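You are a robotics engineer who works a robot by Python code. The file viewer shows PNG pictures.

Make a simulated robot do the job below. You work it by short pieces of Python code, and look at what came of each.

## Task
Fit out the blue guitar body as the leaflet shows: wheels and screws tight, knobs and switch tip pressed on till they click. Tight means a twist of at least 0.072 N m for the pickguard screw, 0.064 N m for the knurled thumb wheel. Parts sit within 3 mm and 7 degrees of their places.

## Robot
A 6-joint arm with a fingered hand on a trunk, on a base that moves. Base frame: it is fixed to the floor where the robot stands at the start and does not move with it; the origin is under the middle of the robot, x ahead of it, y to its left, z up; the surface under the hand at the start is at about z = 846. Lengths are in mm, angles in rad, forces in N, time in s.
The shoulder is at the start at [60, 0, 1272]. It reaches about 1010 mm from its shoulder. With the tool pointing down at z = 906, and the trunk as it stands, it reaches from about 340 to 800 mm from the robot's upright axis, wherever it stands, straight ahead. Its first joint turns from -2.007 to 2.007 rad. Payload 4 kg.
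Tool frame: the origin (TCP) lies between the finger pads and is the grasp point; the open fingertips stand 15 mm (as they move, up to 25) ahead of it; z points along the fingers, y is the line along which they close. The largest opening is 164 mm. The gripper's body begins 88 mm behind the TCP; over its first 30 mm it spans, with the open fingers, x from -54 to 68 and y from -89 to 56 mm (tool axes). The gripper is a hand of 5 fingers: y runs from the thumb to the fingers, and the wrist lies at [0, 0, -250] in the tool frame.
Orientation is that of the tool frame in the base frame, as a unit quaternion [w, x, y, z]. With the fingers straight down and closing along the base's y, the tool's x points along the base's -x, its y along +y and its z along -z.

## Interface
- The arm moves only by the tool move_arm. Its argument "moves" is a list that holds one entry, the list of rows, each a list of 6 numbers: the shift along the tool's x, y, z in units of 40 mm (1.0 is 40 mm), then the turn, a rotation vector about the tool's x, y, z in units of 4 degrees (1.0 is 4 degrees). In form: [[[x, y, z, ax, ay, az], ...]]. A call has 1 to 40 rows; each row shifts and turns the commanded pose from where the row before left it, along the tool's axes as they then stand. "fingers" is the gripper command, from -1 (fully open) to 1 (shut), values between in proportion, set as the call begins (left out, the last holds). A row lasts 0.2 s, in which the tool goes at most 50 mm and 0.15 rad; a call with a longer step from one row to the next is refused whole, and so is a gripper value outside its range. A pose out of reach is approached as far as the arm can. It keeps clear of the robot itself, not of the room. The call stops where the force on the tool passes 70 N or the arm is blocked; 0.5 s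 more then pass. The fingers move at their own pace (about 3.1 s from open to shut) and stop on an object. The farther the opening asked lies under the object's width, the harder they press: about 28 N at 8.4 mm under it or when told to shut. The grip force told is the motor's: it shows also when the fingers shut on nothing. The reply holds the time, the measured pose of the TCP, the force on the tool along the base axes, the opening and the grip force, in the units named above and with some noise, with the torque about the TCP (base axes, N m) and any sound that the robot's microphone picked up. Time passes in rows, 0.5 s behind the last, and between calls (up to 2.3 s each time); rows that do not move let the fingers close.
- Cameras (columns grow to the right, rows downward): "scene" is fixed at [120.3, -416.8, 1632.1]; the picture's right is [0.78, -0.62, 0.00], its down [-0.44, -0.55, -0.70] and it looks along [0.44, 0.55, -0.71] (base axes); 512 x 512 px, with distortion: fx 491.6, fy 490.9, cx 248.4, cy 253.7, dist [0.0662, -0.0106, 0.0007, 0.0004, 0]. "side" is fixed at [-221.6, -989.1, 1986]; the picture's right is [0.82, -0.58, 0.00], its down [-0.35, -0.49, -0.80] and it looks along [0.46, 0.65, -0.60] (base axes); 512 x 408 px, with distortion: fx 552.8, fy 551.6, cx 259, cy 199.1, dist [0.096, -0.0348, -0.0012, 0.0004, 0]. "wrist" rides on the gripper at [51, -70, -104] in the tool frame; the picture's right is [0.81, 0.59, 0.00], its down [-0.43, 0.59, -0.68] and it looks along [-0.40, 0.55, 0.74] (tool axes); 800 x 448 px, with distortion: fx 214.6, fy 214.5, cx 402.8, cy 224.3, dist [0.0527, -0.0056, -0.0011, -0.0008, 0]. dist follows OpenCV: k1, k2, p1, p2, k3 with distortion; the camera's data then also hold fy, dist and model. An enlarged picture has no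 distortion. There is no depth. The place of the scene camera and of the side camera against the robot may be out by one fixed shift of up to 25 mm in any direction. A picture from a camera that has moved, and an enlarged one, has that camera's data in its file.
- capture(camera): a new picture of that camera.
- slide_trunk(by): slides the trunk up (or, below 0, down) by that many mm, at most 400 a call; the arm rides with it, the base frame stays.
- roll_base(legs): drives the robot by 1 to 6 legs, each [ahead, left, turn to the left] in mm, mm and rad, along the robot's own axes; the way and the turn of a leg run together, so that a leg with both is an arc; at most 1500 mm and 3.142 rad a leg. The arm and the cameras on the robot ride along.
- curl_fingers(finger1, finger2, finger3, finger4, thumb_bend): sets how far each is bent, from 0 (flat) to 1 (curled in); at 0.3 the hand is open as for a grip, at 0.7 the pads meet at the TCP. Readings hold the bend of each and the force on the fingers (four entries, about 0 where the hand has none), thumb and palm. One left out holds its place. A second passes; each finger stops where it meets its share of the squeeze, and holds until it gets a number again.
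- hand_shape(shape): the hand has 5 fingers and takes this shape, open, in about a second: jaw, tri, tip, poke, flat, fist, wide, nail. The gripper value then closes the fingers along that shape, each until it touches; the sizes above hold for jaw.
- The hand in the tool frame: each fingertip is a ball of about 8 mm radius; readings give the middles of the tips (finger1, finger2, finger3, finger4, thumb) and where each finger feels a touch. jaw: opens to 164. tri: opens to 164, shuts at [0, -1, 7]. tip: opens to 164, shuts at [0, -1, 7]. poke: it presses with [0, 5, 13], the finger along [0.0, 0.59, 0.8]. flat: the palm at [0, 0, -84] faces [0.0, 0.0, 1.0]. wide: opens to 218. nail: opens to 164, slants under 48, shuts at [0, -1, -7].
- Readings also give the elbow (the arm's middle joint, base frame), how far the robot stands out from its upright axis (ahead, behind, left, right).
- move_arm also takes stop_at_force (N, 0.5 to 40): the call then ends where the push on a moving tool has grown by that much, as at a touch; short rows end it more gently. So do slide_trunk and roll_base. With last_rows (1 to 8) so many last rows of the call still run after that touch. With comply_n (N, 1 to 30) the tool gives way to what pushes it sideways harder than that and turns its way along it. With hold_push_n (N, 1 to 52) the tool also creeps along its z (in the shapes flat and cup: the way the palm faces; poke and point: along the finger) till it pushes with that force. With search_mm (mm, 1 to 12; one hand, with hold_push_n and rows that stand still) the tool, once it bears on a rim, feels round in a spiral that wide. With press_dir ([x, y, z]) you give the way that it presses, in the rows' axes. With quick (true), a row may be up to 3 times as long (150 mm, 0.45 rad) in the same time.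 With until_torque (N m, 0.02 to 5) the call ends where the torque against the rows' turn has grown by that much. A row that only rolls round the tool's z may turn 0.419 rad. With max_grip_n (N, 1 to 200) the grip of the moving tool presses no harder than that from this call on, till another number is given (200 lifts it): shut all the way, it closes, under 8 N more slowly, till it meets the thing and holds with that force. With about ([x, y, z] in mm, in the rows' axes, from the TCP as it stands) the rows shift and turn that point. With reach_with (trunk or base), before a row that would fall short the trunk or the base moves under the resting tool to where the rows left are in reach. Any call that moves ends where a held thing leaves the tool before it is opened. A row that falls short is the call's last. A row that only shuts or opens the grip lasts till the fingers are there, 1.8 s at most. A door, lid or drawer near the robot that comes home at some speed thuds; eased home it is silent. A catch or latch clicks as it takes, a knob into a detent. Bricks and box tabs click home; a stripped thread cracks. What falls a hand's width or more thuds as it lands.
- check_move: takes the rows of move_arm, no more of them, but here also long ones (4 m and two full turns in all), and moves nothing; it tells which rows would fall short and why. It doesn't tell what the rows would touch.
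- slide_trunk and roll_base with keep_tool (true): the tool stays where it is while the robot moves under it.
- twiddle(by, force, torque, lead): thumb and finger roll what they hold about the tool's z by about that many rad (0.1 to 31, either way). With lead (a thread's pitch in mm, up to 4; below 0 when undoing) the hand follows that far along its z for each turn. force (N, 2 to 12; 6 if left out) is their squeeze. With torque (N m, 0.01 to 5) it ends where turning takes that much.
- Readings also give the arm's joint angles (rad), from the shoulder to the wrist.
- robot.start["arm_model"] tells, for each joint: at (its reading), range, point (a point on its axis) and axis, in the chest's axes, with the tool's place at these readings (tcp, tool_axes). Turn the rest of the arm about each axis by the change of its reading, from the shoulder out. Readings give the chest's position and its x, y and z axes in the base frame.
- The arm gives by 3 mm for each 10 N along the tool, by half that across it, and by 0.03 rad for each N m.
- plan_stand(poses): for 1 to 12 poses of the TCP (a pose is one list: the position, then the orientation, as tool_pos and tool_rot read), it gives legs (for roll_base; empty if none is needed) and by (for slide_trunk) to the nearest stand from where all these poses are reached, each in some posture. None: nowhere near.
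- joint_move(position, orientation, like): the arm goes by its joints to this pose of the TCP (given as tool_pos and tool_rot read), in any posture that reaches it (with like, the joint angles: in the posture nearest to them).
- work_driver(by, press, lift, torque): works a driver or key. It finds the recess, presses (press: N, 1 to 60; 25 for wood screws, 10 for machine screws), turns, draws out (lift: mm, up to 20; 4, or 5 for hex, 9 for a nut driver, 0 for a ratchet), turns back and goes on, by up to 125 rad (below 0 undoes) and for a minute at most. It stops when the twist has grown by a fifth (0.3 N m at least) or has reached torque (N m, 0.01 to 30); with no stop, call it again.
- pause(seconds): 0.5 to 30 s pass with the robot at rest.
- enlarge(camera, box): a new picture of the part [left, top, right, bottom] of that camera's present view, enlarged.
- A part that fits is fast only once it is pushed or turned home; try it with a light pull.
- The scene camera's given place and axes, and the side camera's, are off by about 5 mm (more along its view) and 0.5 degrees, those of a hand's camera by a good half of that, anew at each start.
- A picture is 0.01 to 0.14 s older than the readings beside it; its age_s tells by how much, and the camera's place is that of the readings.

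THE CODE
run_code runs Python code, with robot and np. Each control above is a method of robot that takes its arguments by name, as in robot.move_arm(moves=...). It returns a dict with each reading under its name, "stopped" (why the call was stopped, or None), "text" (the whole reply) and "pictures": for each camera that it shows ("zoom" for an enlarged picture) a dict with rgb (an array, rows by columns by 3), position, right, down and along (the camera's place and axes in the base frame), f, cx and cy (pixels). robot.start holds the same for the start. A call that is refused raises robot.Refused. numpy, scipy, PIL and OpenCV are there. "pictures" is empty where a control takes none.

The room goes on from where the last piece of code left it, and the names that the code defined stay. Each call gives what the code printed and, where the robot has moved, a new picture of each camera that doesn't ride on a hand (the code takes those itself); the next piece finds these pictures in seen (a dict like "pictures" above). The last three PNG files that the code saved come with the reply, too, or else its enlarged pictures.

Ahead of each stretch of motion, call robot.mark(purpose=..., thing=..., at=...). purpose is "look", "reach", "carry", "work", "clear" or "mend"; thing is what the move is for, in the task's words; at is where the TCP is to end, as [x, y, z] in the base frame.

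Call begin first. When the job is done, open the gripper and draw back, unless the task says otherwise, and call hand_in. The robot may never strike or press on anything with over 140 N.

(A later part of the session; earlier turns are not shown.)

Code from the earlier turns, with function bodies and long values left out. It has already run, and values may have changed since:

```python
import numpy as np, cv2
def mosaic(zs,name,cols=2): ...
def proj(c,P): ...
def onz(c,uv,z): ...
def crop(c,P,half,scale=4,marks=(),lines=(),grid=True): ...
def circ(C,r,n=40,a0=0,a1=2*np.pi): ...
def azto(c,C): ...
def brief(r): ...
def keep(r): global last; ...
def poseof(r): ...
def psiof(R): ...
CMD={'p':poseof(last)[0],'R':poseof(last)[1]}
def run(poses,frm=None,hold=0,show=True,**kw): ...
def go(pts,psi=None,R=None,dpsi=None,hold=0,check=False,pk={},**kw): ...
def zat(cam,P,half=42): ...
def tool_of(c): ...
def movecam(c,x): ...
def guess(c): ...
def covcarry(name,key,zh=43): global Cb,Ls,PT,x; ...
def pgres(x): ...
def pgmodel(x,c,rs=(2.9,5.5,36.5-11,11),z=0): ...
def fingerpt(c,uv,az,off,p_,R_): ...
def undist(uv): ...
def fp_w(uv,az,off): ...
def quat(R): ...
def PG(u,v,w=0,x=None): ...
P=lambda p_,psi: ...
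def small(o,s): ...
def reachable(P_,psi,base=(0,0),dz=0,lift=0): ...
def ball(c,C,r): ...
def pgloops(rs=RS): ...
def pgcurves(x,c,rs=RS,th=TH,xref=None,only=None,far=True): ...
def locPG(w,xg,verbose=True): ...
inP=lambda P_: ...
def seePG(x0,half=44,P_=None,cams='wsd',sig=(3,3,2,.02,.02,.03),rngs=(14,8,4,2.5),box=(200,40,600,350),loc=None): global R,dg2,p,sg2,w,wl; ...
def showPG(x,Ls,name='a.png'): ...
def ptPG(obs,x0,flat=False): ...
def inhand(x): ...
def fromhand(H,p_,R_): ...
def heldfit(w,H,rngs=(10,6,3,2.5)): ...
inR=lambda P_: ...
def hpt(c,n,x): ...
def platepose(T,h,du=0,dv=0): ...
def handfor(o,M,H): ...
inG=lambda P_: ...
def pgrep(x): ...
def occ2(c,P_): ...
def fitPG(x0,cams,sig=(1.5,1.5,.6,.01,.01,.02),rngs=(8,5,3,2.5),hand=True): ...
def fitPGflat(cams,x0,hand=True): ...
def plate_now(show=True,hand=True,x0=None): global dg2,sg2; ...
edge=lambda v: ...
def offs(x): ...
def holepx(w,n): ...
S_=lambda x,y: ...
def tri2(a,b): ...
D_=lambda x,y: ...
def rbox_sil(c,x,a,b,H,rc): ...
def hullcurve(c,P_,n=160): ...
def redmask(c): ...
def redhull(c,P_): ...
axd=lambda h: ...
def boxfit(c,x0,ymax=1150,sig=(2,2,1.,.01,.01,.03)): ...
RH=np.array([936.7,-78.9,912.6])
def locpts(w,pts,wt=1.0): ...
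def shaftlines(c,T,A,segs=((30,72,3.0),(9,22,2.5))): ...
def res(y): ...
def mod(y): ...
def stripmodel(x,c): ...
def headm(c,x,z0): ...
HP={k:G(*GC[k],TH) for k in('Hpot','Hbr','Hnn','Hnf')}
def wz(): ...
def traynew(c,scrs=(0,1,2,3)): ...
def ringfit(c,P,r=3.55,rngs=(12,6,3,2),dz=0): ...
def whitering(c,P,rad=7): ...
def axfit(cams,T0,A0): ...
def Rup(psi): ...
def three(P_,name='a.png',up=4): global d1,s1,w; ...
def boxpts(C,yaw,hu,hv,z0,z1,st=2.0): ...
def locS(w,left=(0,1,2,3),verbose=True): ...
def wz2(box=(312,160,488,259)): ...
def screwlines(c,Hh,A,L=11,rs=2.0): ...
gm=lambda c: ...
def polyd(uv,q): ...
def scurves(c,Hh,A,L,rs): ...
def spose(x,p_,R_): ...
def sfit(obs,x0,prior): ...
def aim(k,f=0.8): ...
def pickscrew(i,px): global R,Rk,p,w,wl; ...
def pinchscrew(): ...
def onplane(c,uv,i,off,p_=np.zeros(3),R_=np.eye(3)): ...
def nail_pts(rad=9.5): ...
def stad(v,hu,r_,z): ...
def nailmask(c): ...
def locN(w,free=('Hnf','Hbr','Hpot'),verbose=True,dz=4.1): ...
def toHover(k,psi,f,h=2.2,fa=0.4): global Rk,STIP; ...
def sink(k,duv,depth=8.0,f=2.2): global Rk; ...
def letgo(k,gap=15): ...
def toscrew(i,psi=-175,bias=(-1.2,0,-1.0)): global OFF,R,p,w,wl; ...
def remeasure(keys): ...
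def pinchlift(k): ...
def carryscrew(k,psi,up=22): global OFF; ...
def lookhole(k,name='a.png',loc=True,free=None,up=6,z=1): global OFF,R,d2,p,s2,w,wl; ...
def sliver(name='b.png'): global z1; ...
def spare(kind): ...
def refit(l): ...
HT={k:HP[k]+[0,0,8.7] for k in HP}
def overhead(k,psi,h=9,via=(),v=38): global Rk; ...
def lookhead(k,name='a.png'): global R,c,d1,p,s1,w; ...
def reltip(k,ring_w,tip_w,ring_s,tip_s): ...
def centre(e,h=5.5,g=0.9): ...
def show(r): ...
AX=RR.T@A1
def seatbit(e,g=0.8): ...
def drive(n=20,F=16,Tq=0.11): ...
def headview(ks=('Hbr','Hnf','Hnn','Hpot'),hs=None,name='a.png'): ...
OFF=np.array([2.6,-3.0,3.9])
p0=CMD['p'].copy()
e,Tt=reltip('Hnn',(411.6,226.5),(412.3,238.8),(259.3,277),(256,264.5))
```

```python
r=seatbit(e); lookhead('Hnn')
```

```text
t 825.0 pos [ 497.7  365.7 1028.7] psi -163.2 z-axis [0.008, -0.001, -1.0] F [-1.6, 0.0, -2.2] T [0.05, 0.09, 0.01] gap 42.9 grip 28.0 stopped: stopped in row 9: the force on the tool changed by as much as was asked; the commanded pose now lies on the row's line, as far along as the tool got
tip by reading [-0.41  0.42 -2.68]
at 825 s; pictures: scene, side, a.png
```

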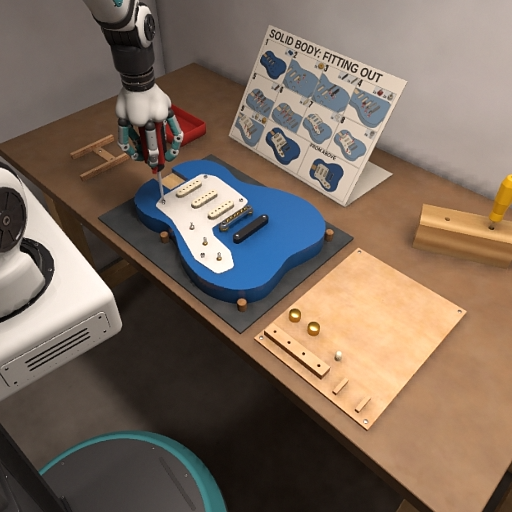

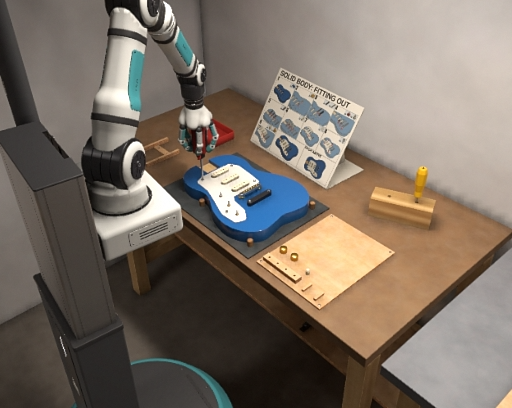

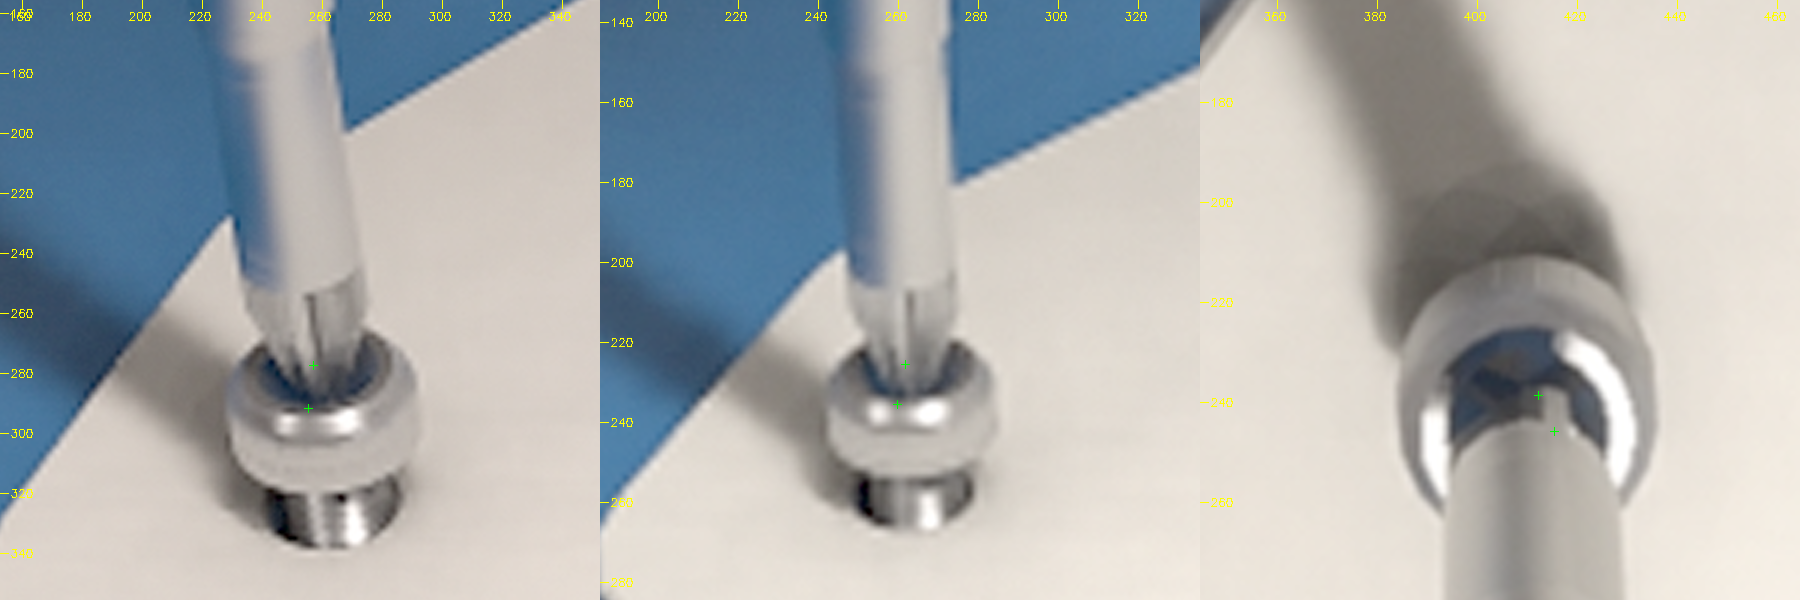

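```python
r=drive(n=28,F=17,Tq=0.12); headview(('Hbr','Hnf','Hnn'))
```

```text
828.9 [498.5, 365.1, 1024.2] F [-1.2, -0.1, -1.5] T [-0.08, 0.12, 0.03] mf None gap 42.9 | stopped in row 18: the torque grew by the amount asked; the commanded pose is now the meas []
Hbr px/mm up [-0.1  -5.35] px/mm side 6.884728342224753 front [255.63 286.4 ]
Hnf px/mm up [-0.43 -5.29] px/mm side 6.541858720096667 front [263.42 292.34]
Hnn px/mm up [-0.88 -5.35] px/mm side 7.00067689958682 front [267.49 295.21]
at 829 s; pictures: scene, side, a.png
```

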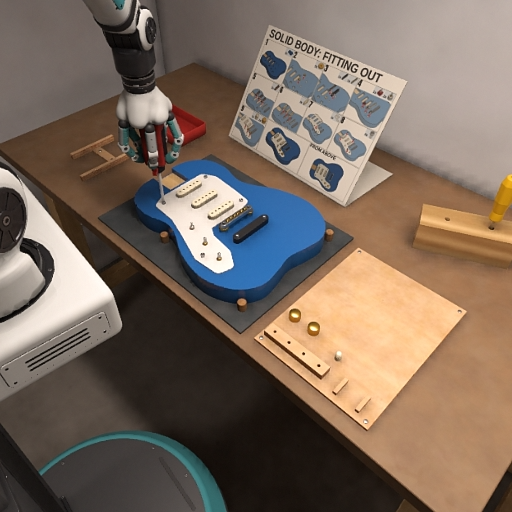

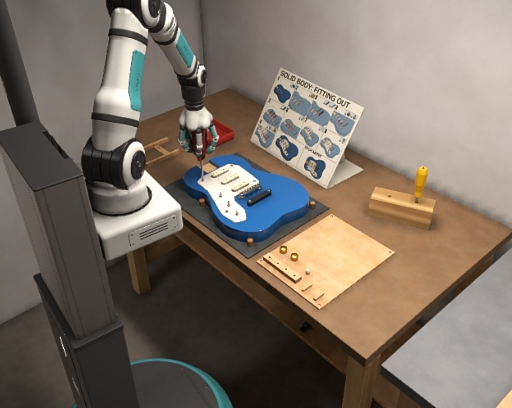

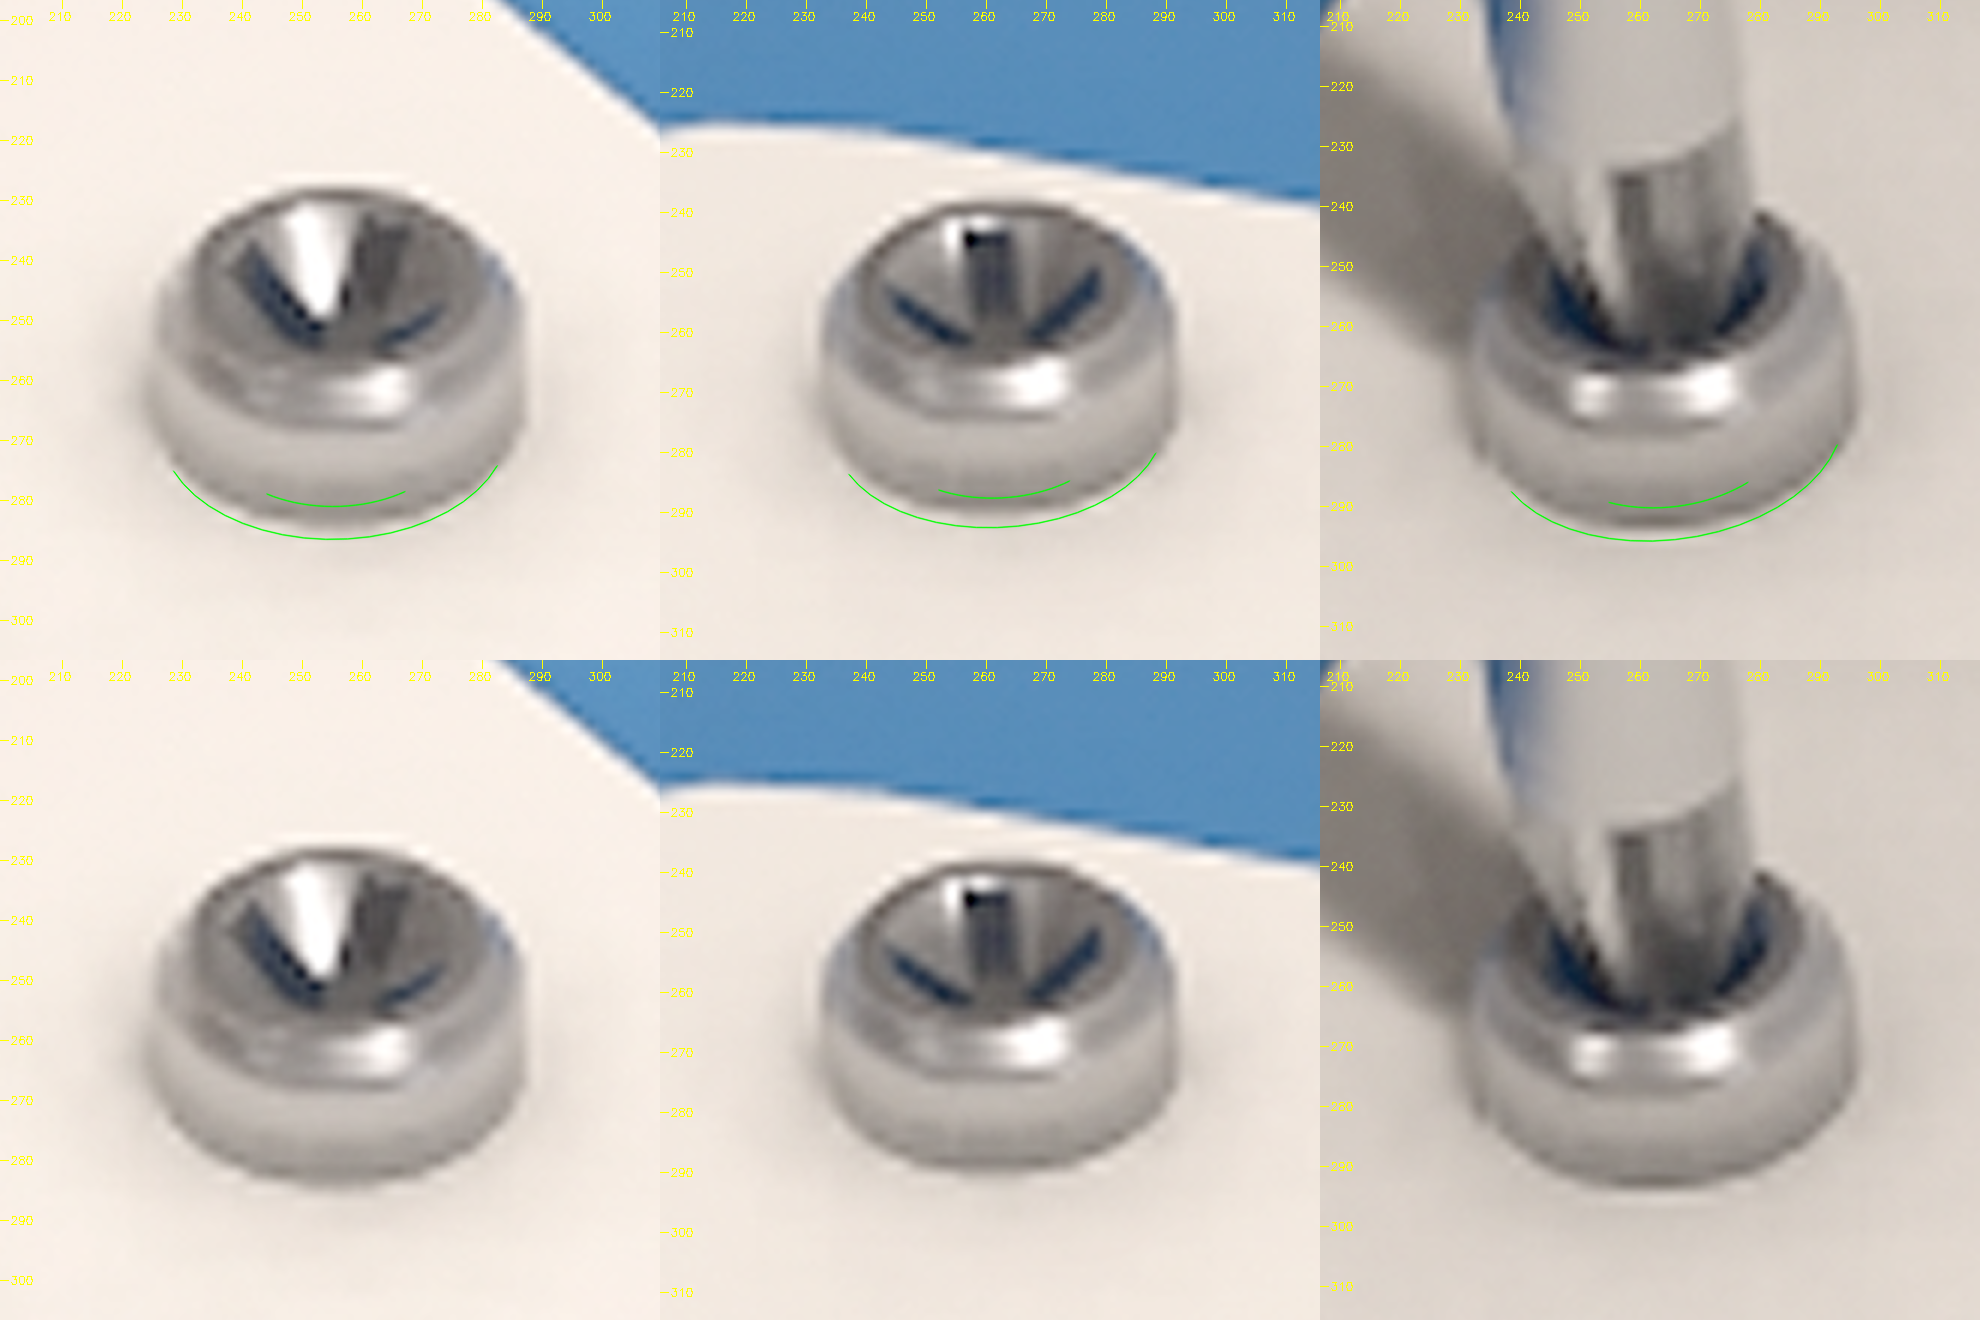

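```python
CMD['p']=poseof(last)[0]+OFF
p0=CMD['p'].copy()
r=overhead('Hpot',-165,h=6,via=[p0+[0,0,14],p0+[-4,-22,40]])
lookhead('Hpot')
```

```text
t 831.6 pos [ 470.6  174.2 1036.7] psi -165.4 z-axis [0.012, -0.002, -1.0] F [-1.1, -0.4, -3.8] T [0.01, 0.04, 0.0] gap 42.8 grip 27.8 stopped: None
tip by reading [0.82 2.24 4.49]
at 832 s; pictures: scene, side, a.png
```

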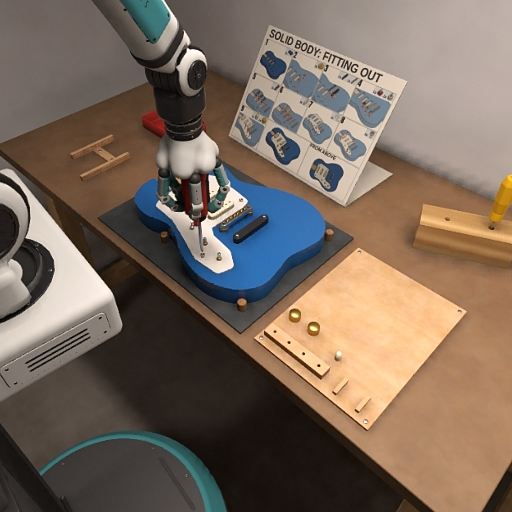

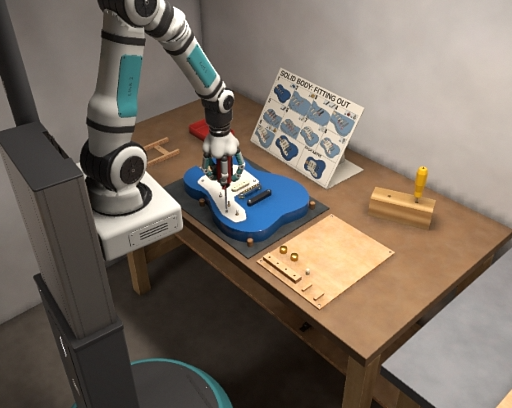

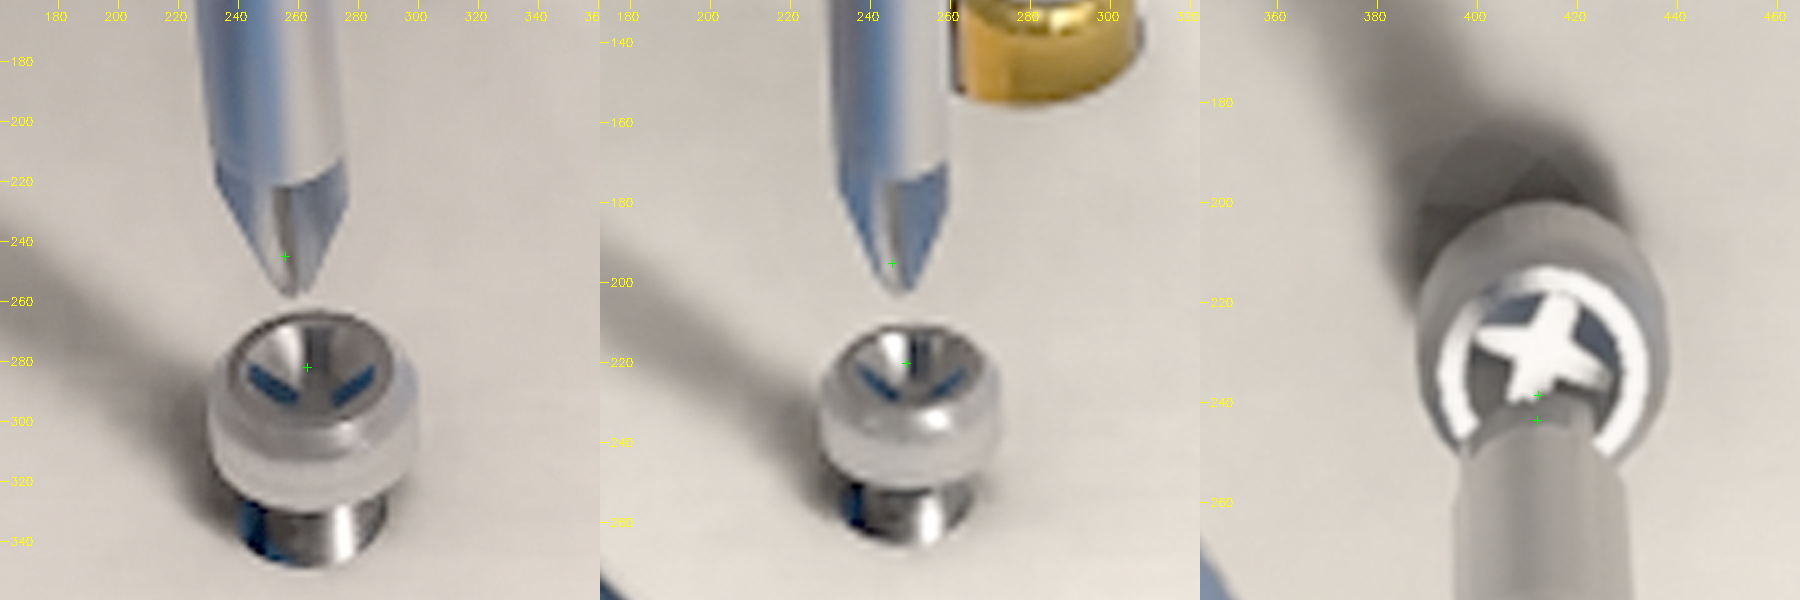

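```python
e,Tt=reltip('Hpot',(413.3,234.3),(413.5,240.5),(264,281.5),(258.7,256.5))
if np.linalg.norm(e[:2])<1.6 and 2<e[2]<7:
    r=seatbit(e); lookhead('Hpot')
```

```text
head [0.16 0.01 0.  ] tip-head [0.01 0.46 4.24] res [-0.73 -0.1 ] [ 0.98 -0.18] tip in tool [  6.66   0.61 130.84]
t 834.0 pos [ 469.   172.2 1028. ] psi -165.4 z-axis [0.014, -0.002, -1.0] F [-0.4, 1.8, -2.7] T [0.06, -0.01, 0.03] gap 42.7 grip 28.3 stopped: stopped in row 9: the force on the tool changed by as much as was asked; the commanded pose now lies on the row's line, as far along as the tool got
tip by reading [ 0.1   0.04 -3.23]
at 834 s; pictures: scene, side, a.png
```

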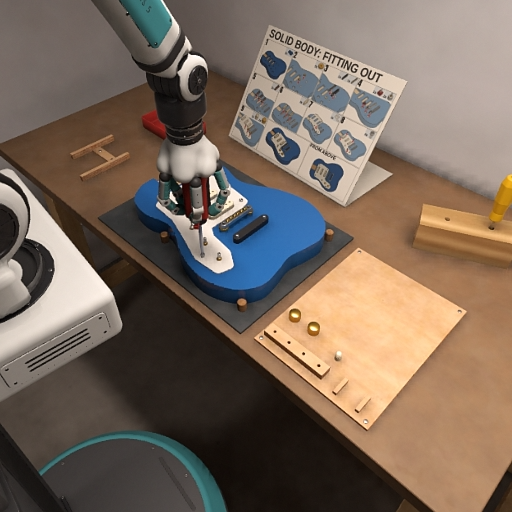

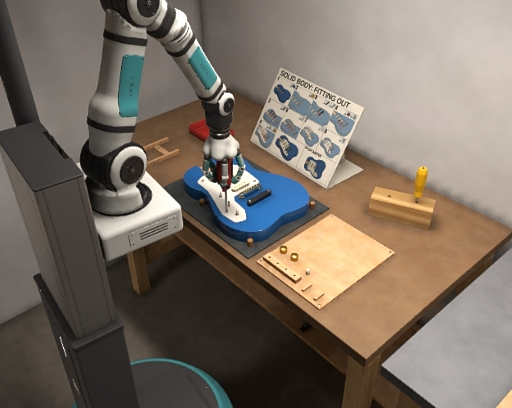

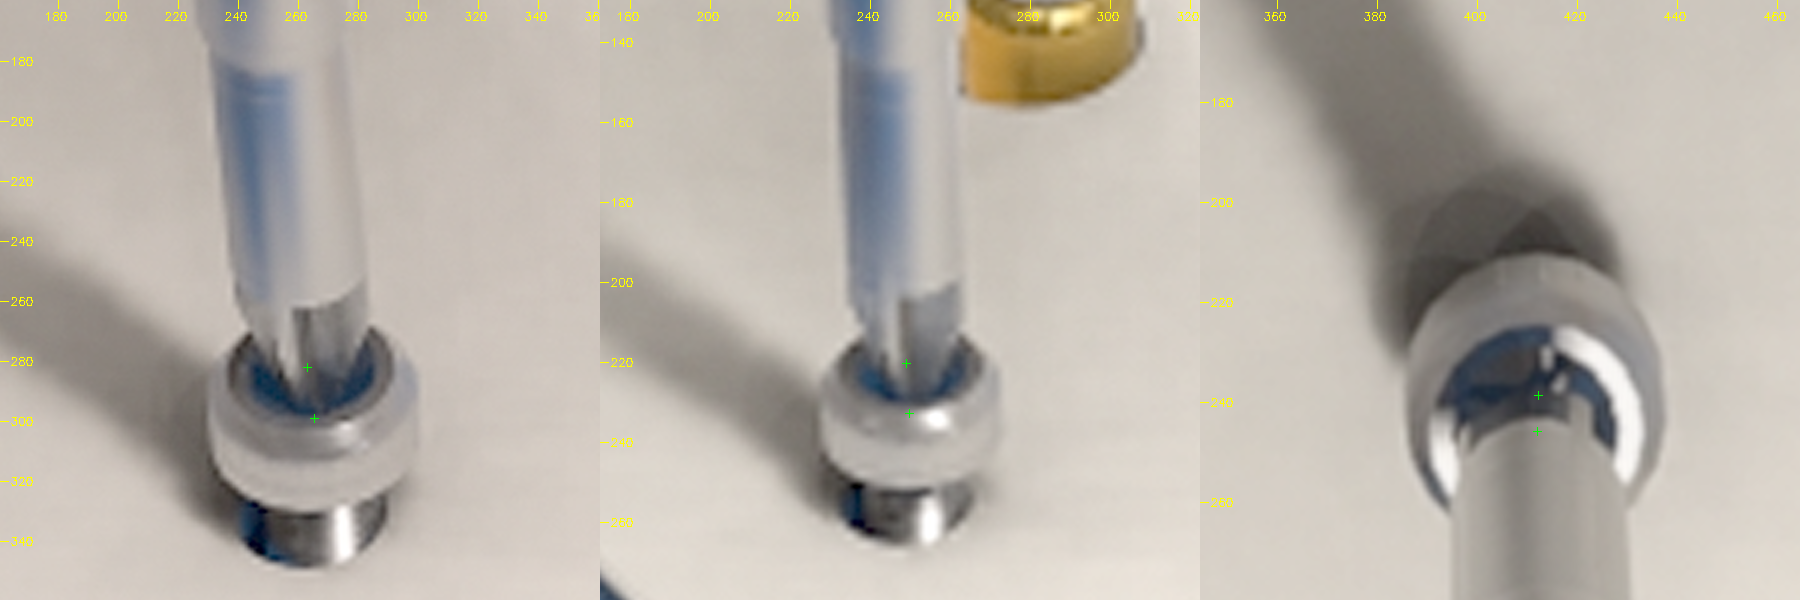

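```python
r=drive(n=28,F=17,Tq=0.12); headview(('Hnf','Hnn','Hpot'))
```

```text
837.8 [470.3, 173.0, 1023.9] F [0.5, -0.1, -1.5] T [0.02, 0.07, 0.1] mf None gap 42.8 | stopped in row 17: the torque grew by the amount asked; the commanded pose is now the meas []
Hnf px/mm up [-0.43 -5.29] px/mm side 6.541858720096667 front [263.42 292.34]
Hnn px/mm up [-0.88 -5.35] px/mm side 7.00067689958682 front [267.49 295.21]
Hpot px/mm up [-0.54 -5.38] px/mm side 7.769676882980867 front [254.06 288.95]
at 838 s; pictures: scene, side, a.png
```

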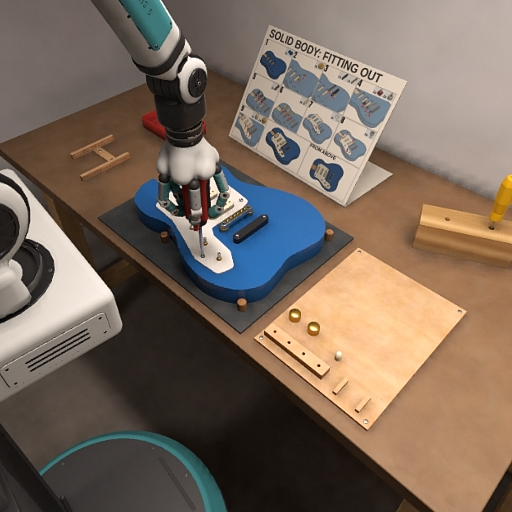

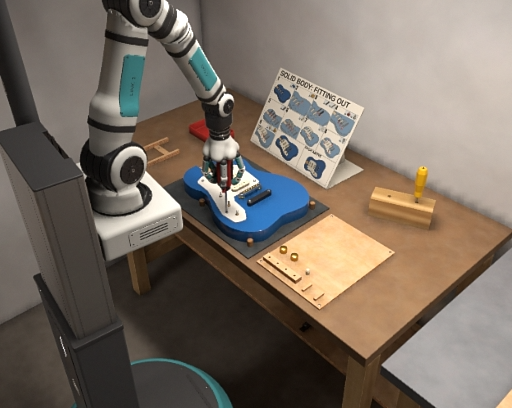

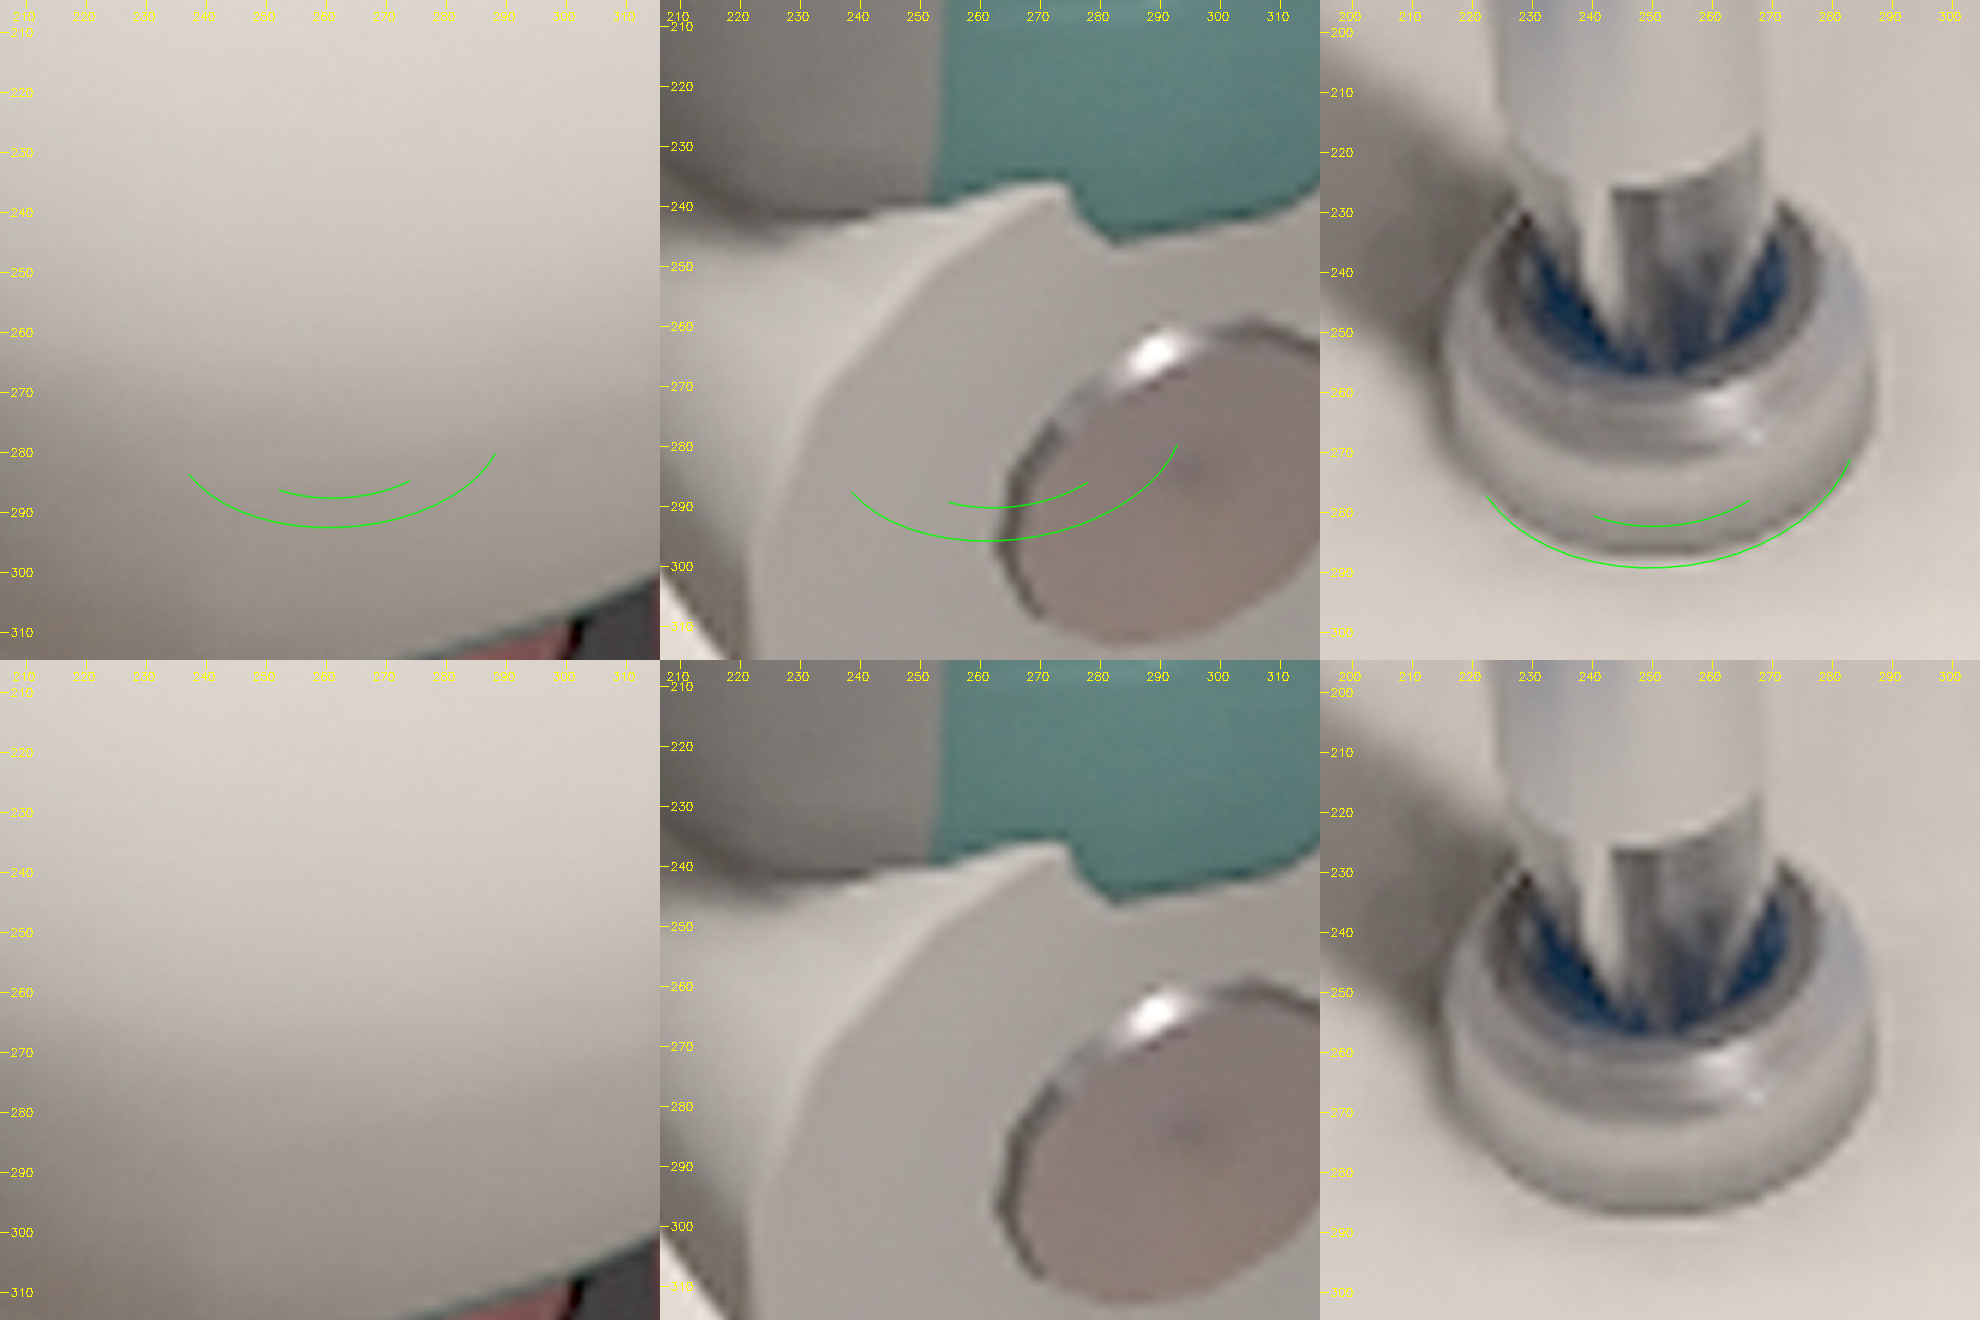

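```python
w=wz(); c=guess(w); p,R=tool_of(c); T=HP['Hpot']+[0,0,1.8]; A=R@AX
B=T+A*105
sB=zat('scene',B,30); dB=zat('side',B,30)
def ringlines(B,r=24): 
    return [circ(B,r,40)]+[np.array([B,B+r*np.array([np.cos(a),np.sin(a),0])]) for a in np.radians([212,242])]
mosaic([crop(gm(sB),B,200,2,marks=[B],lines=ringlines(B)),crop(gm(dB),B,200,2,marks=[B],lines=ringlines(B))],'a.png',2)
print(psiof(R),p,T,np.degrees(azto(sB,B)),np.degrees(azto(dB,B)))
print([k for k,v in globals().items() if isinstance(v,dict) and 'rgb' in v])
```

```text
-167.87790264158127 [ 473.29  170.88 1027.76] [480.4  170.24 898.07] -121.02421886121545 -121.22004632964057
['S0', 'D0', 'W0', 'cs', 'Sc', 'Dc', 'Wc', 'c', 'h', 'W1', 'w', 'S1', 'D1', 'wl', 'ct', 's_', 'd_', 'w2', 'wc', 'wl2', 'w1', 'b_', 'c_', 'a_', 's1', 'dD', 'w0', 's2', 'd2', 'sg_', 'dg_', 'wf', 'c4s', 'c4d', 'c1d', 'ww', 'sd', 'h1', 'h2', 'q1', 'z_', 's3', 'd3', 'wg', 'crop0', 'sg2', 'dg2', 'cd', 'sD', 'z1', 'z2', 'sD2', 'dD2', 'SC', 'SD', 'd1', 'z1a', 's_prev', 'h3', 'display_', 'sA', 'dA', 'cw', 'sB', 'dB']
at 838 s; pictures: a.png
```

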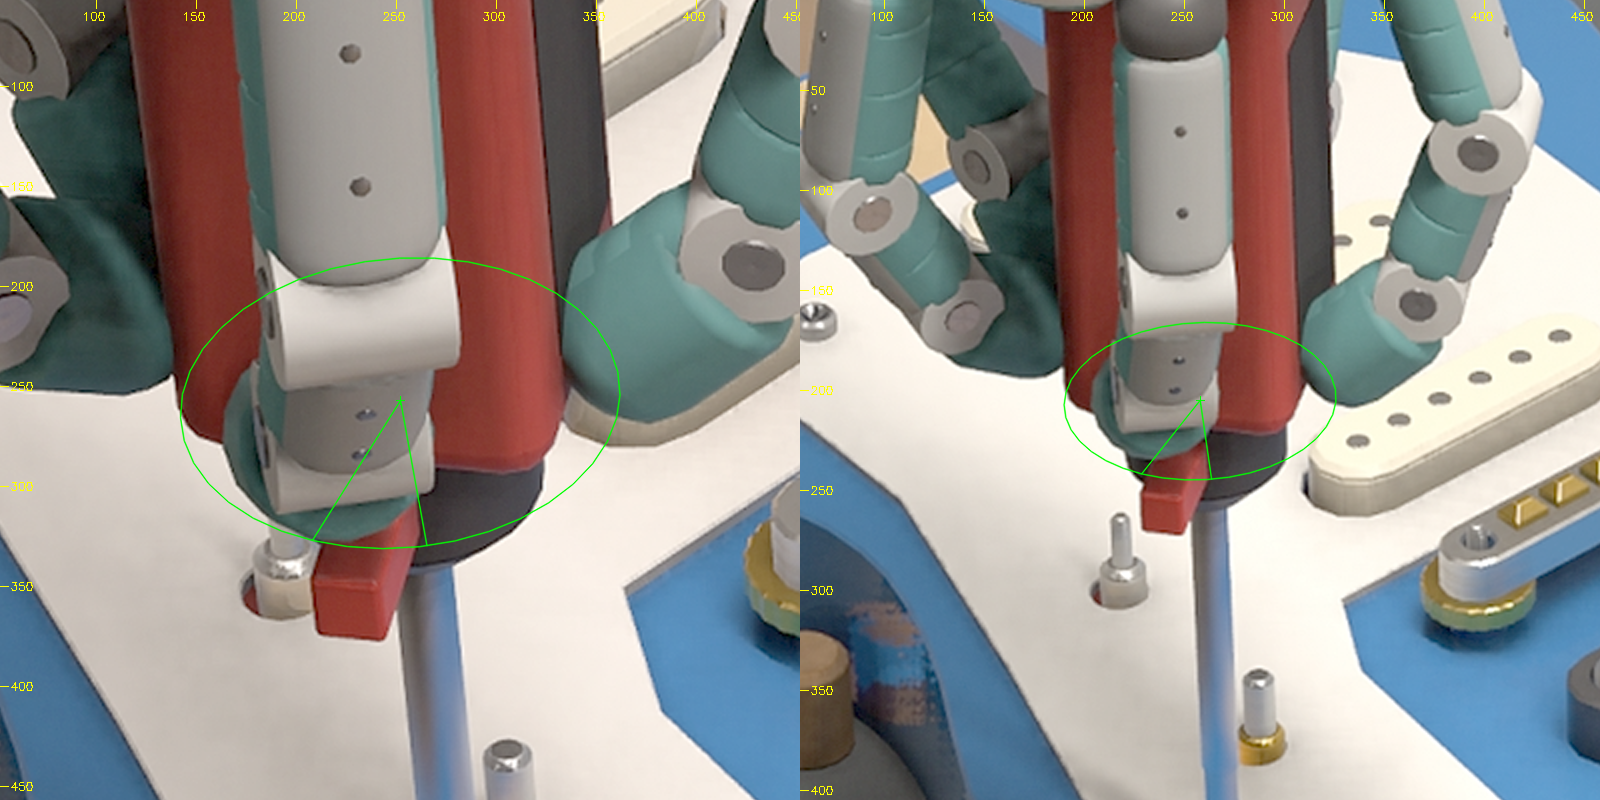

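```python
B0=np.r_[RH[:2],981-130+97.]
ims=[]
for nm in ('sD','dD','sD2','dD2','D0','Dc'):
    z=globals()[nm]
    try:
        im=gm(z)['rgb'] if 'f' in z else z['rgb']; im=cv2.resize(im,(500,int(500*im.shape[0]/im.shape[1]))); cv2.putText(im,nm,(5,20),0,0.7,(255,255,0),2); ims.append(im)
    except Exception as ex: print(nm,ex)
mosaic(ims,'a.png',3)
```

```text
at 838 s; pictures: a.png
```

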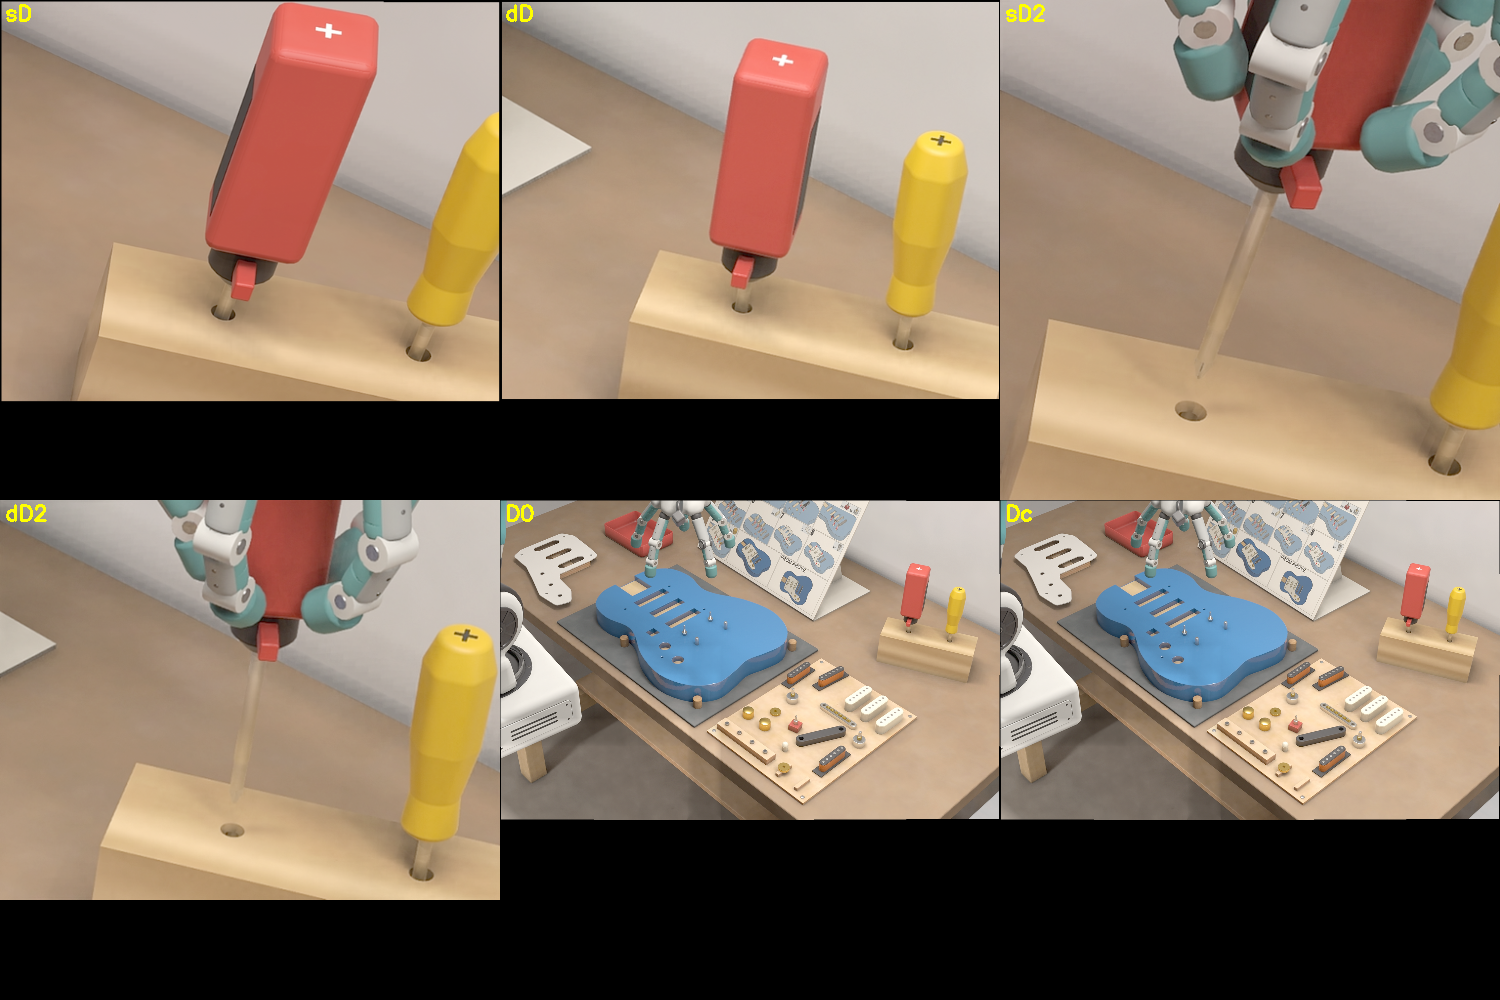

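```python
CMD['p']=poseof(last)[0]+OFF; p0=CMD['p'].copy()
TIP=np.array([6.8,0.3,130.6]); Rk=Rup(-166)
OFFR=np.array([4,-3,3.8])
tgt=RH+[0,0,15]-Rk@TIP
robot.mark(purpose='carry',thing='electric screwdriver',at=(tgt-OFFR-[0,0,80]).tolist())
pre=tgt-[112,0,0]-(OFFR-OFF)
r=go([p0+[0,0,16],p0+[16,-12,46],pre],R=Rk,hold=0,pk=dict(v=42,acc=9,blend=30))
r=keep(robot.roll_base(legs=[[112,0,0]])); brief(r); print(r['robot x, y, heading'])
OFF0=OFF.copy(); OFF=OFFR.copy(); CMD['p']=poseof(last)[0]+OFF; CMD['R']=Rk
w=wz(); s1=zat('scene',RH+[0,0,8],14); d1=zat('side',RH+[0,0,8],14); c=guess(w); p,R=tool_of(c); T=p+R@TIP; print('tip by reading',T-RH)
mosaic([crop(gm(s1),RH+[0,0,8],100,3,marks=[RH,T]),crop(gm(d1),RH+[0,0,8],75,4,marks=[RH,T]),crop(gm(c),(405,210),60,5,marks=[RH,T])],'a.png',3)
```

```text
t 842.0 pos [ 810.9  -76.3 1054.7] psi -166.2 z-axis [0.011, -0.011, -1.0] F [-0.7, 0.4, -3.2] T [-0.02, 0.01, -0.01] gap 42.8 grip 28.0 stopped: None
t 843.8 pos [ 925.3  -78.  1052.6] psi -166.3 z-axis [0.008, -0.003, -1.0] F [0.4, 0.0, -3.4] T [0.0, 0.05, 0.05] gap 42.7 grip 28.7 stopped: None
[173.8, 69.8, -0.001]
tip by reading [-0.26 -0.74 13.22]
at 844 s; pictures: scene, side, a.png
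```

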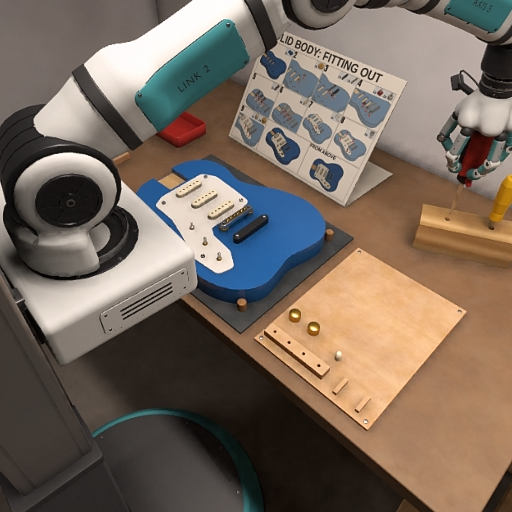

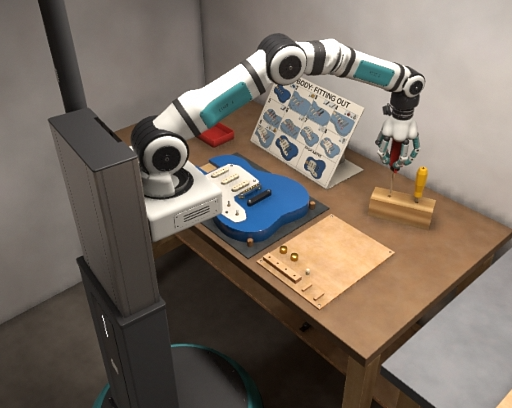

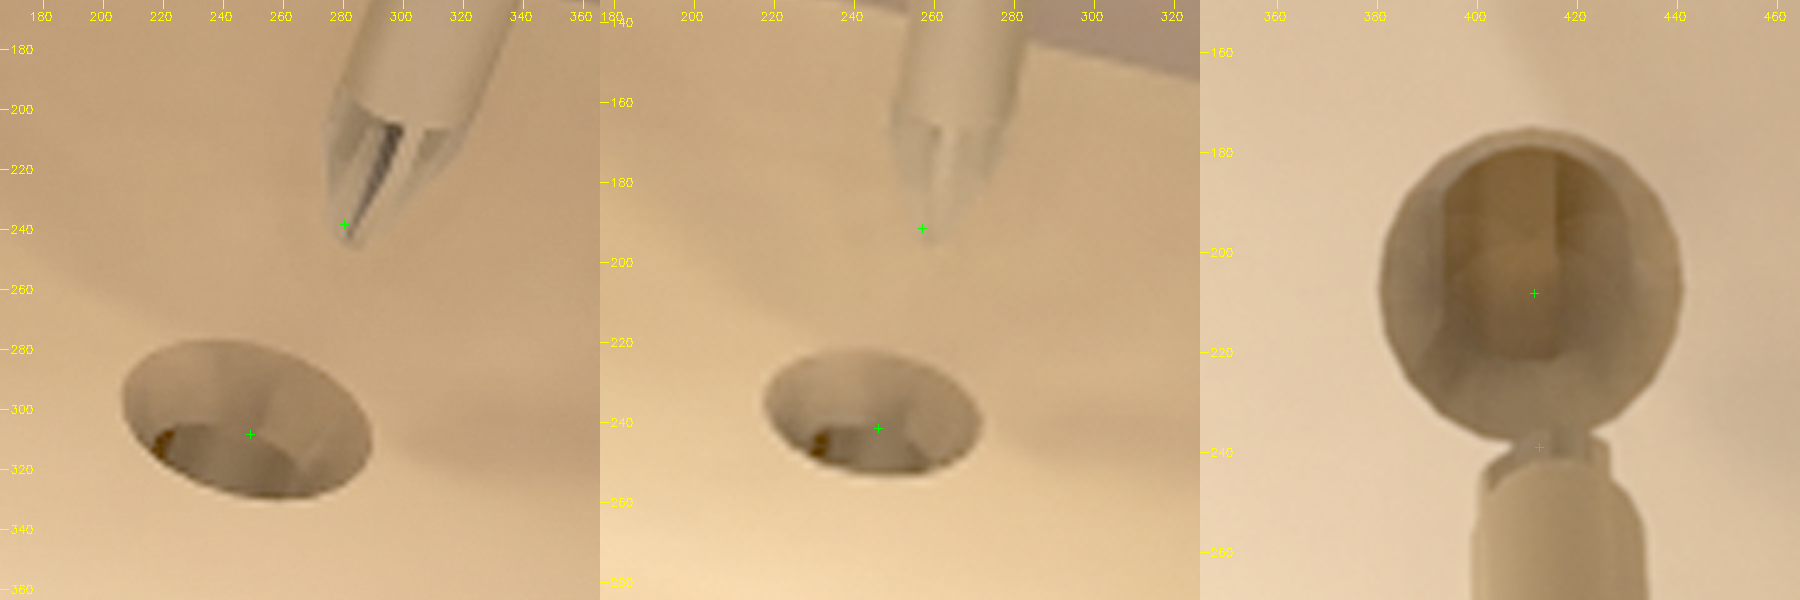

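```python
HT['rack']=RH+[0,0,0.9]
e,Tt=reltip('rack',(410.8,206.5),(417,238.3),(248,303.5),(283,244))
sA=zat('scene',RH+[0,0,55],42); dA=zat('side',RH+[0,0,55],42)
Hs=onz(s1,(248,303.5),HT['rack'][2]); cw=movecam(c,np.r_[Hs-onz(c,(410.8,206.5),Hs[2]),0,0,0]); pp,RR=tool_of(cw)
T1,A1=axfit([sA,dA,cw],Hs+e,RR@AX); print(T1-Hs,np.round(A1,4).tolist())
```

```text
head [-0.33  0.2  -0.  ] tip-head [ 0.27 -1.64 11.67] res [-0.6  -0.49] [1.04 0.04] tip in tool [  7.34   0.75 131.26]
edgefit n 248 med|r| 0.21 inl 0.92
[ 0.12 -1.43 11.67] [0.0004, -0.0063, 1.0]
at 844 s; pictures: 2292_zoom.png, 2293_zoom.png
```

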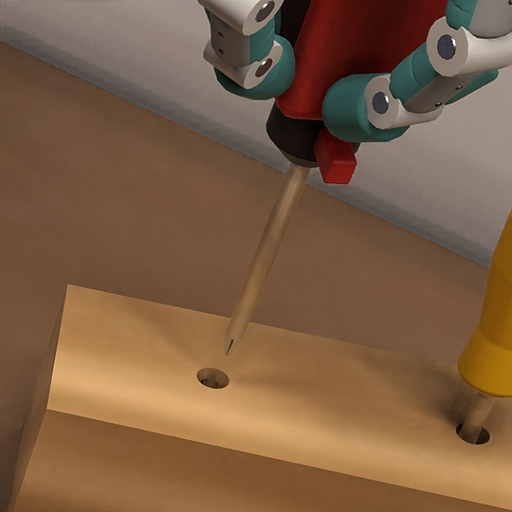

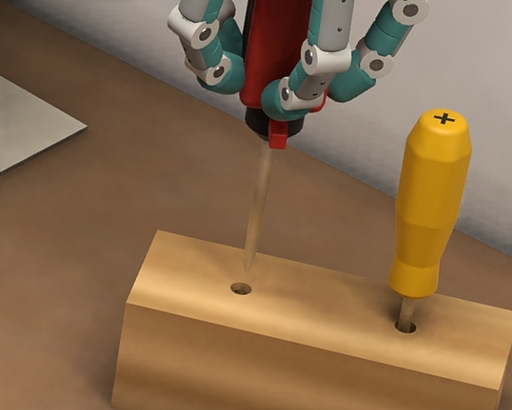

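```python
p0=CMD['p'].copy(); d=np.array([-0.2,1.4,0])
ps=[(p0+d*0.6+[0,0,-3],Rk),(p0+d+[0,0,-7],Rk)]+[(p0+d+[0,0,-z],Rk) for z in list(np.arange(12,68,5))+[70,72,73.5,75,76.2,77.4,78.6]]
r=run(ps,stop_at_force=4)
if r['stopped']: CMD['p']=CMD['p']+OFF; CMD['R']=Rk
sA=zat('scene',RH+[0,0,55],42); dA=zat('side',RH+[0,0,75],42)
mosaic([gm(sA),gm(dA)],'a.png',2)
```

```text
t 848.8 pos [924.  -76.5 977.9] psi -166.3 z-axis [0.008, -0.001, -1.0] F [0.4, 1.8, -2.7] T [0.06, 0.0, 0.0] gap 42.8 grip 27.8 stopped: stopped in row 21: the force on the tool changed by as much as was asked; the commanded pose now lies on the row's line, as far along as the tool got
at 849 s; pictures: scene, side, a.png
```

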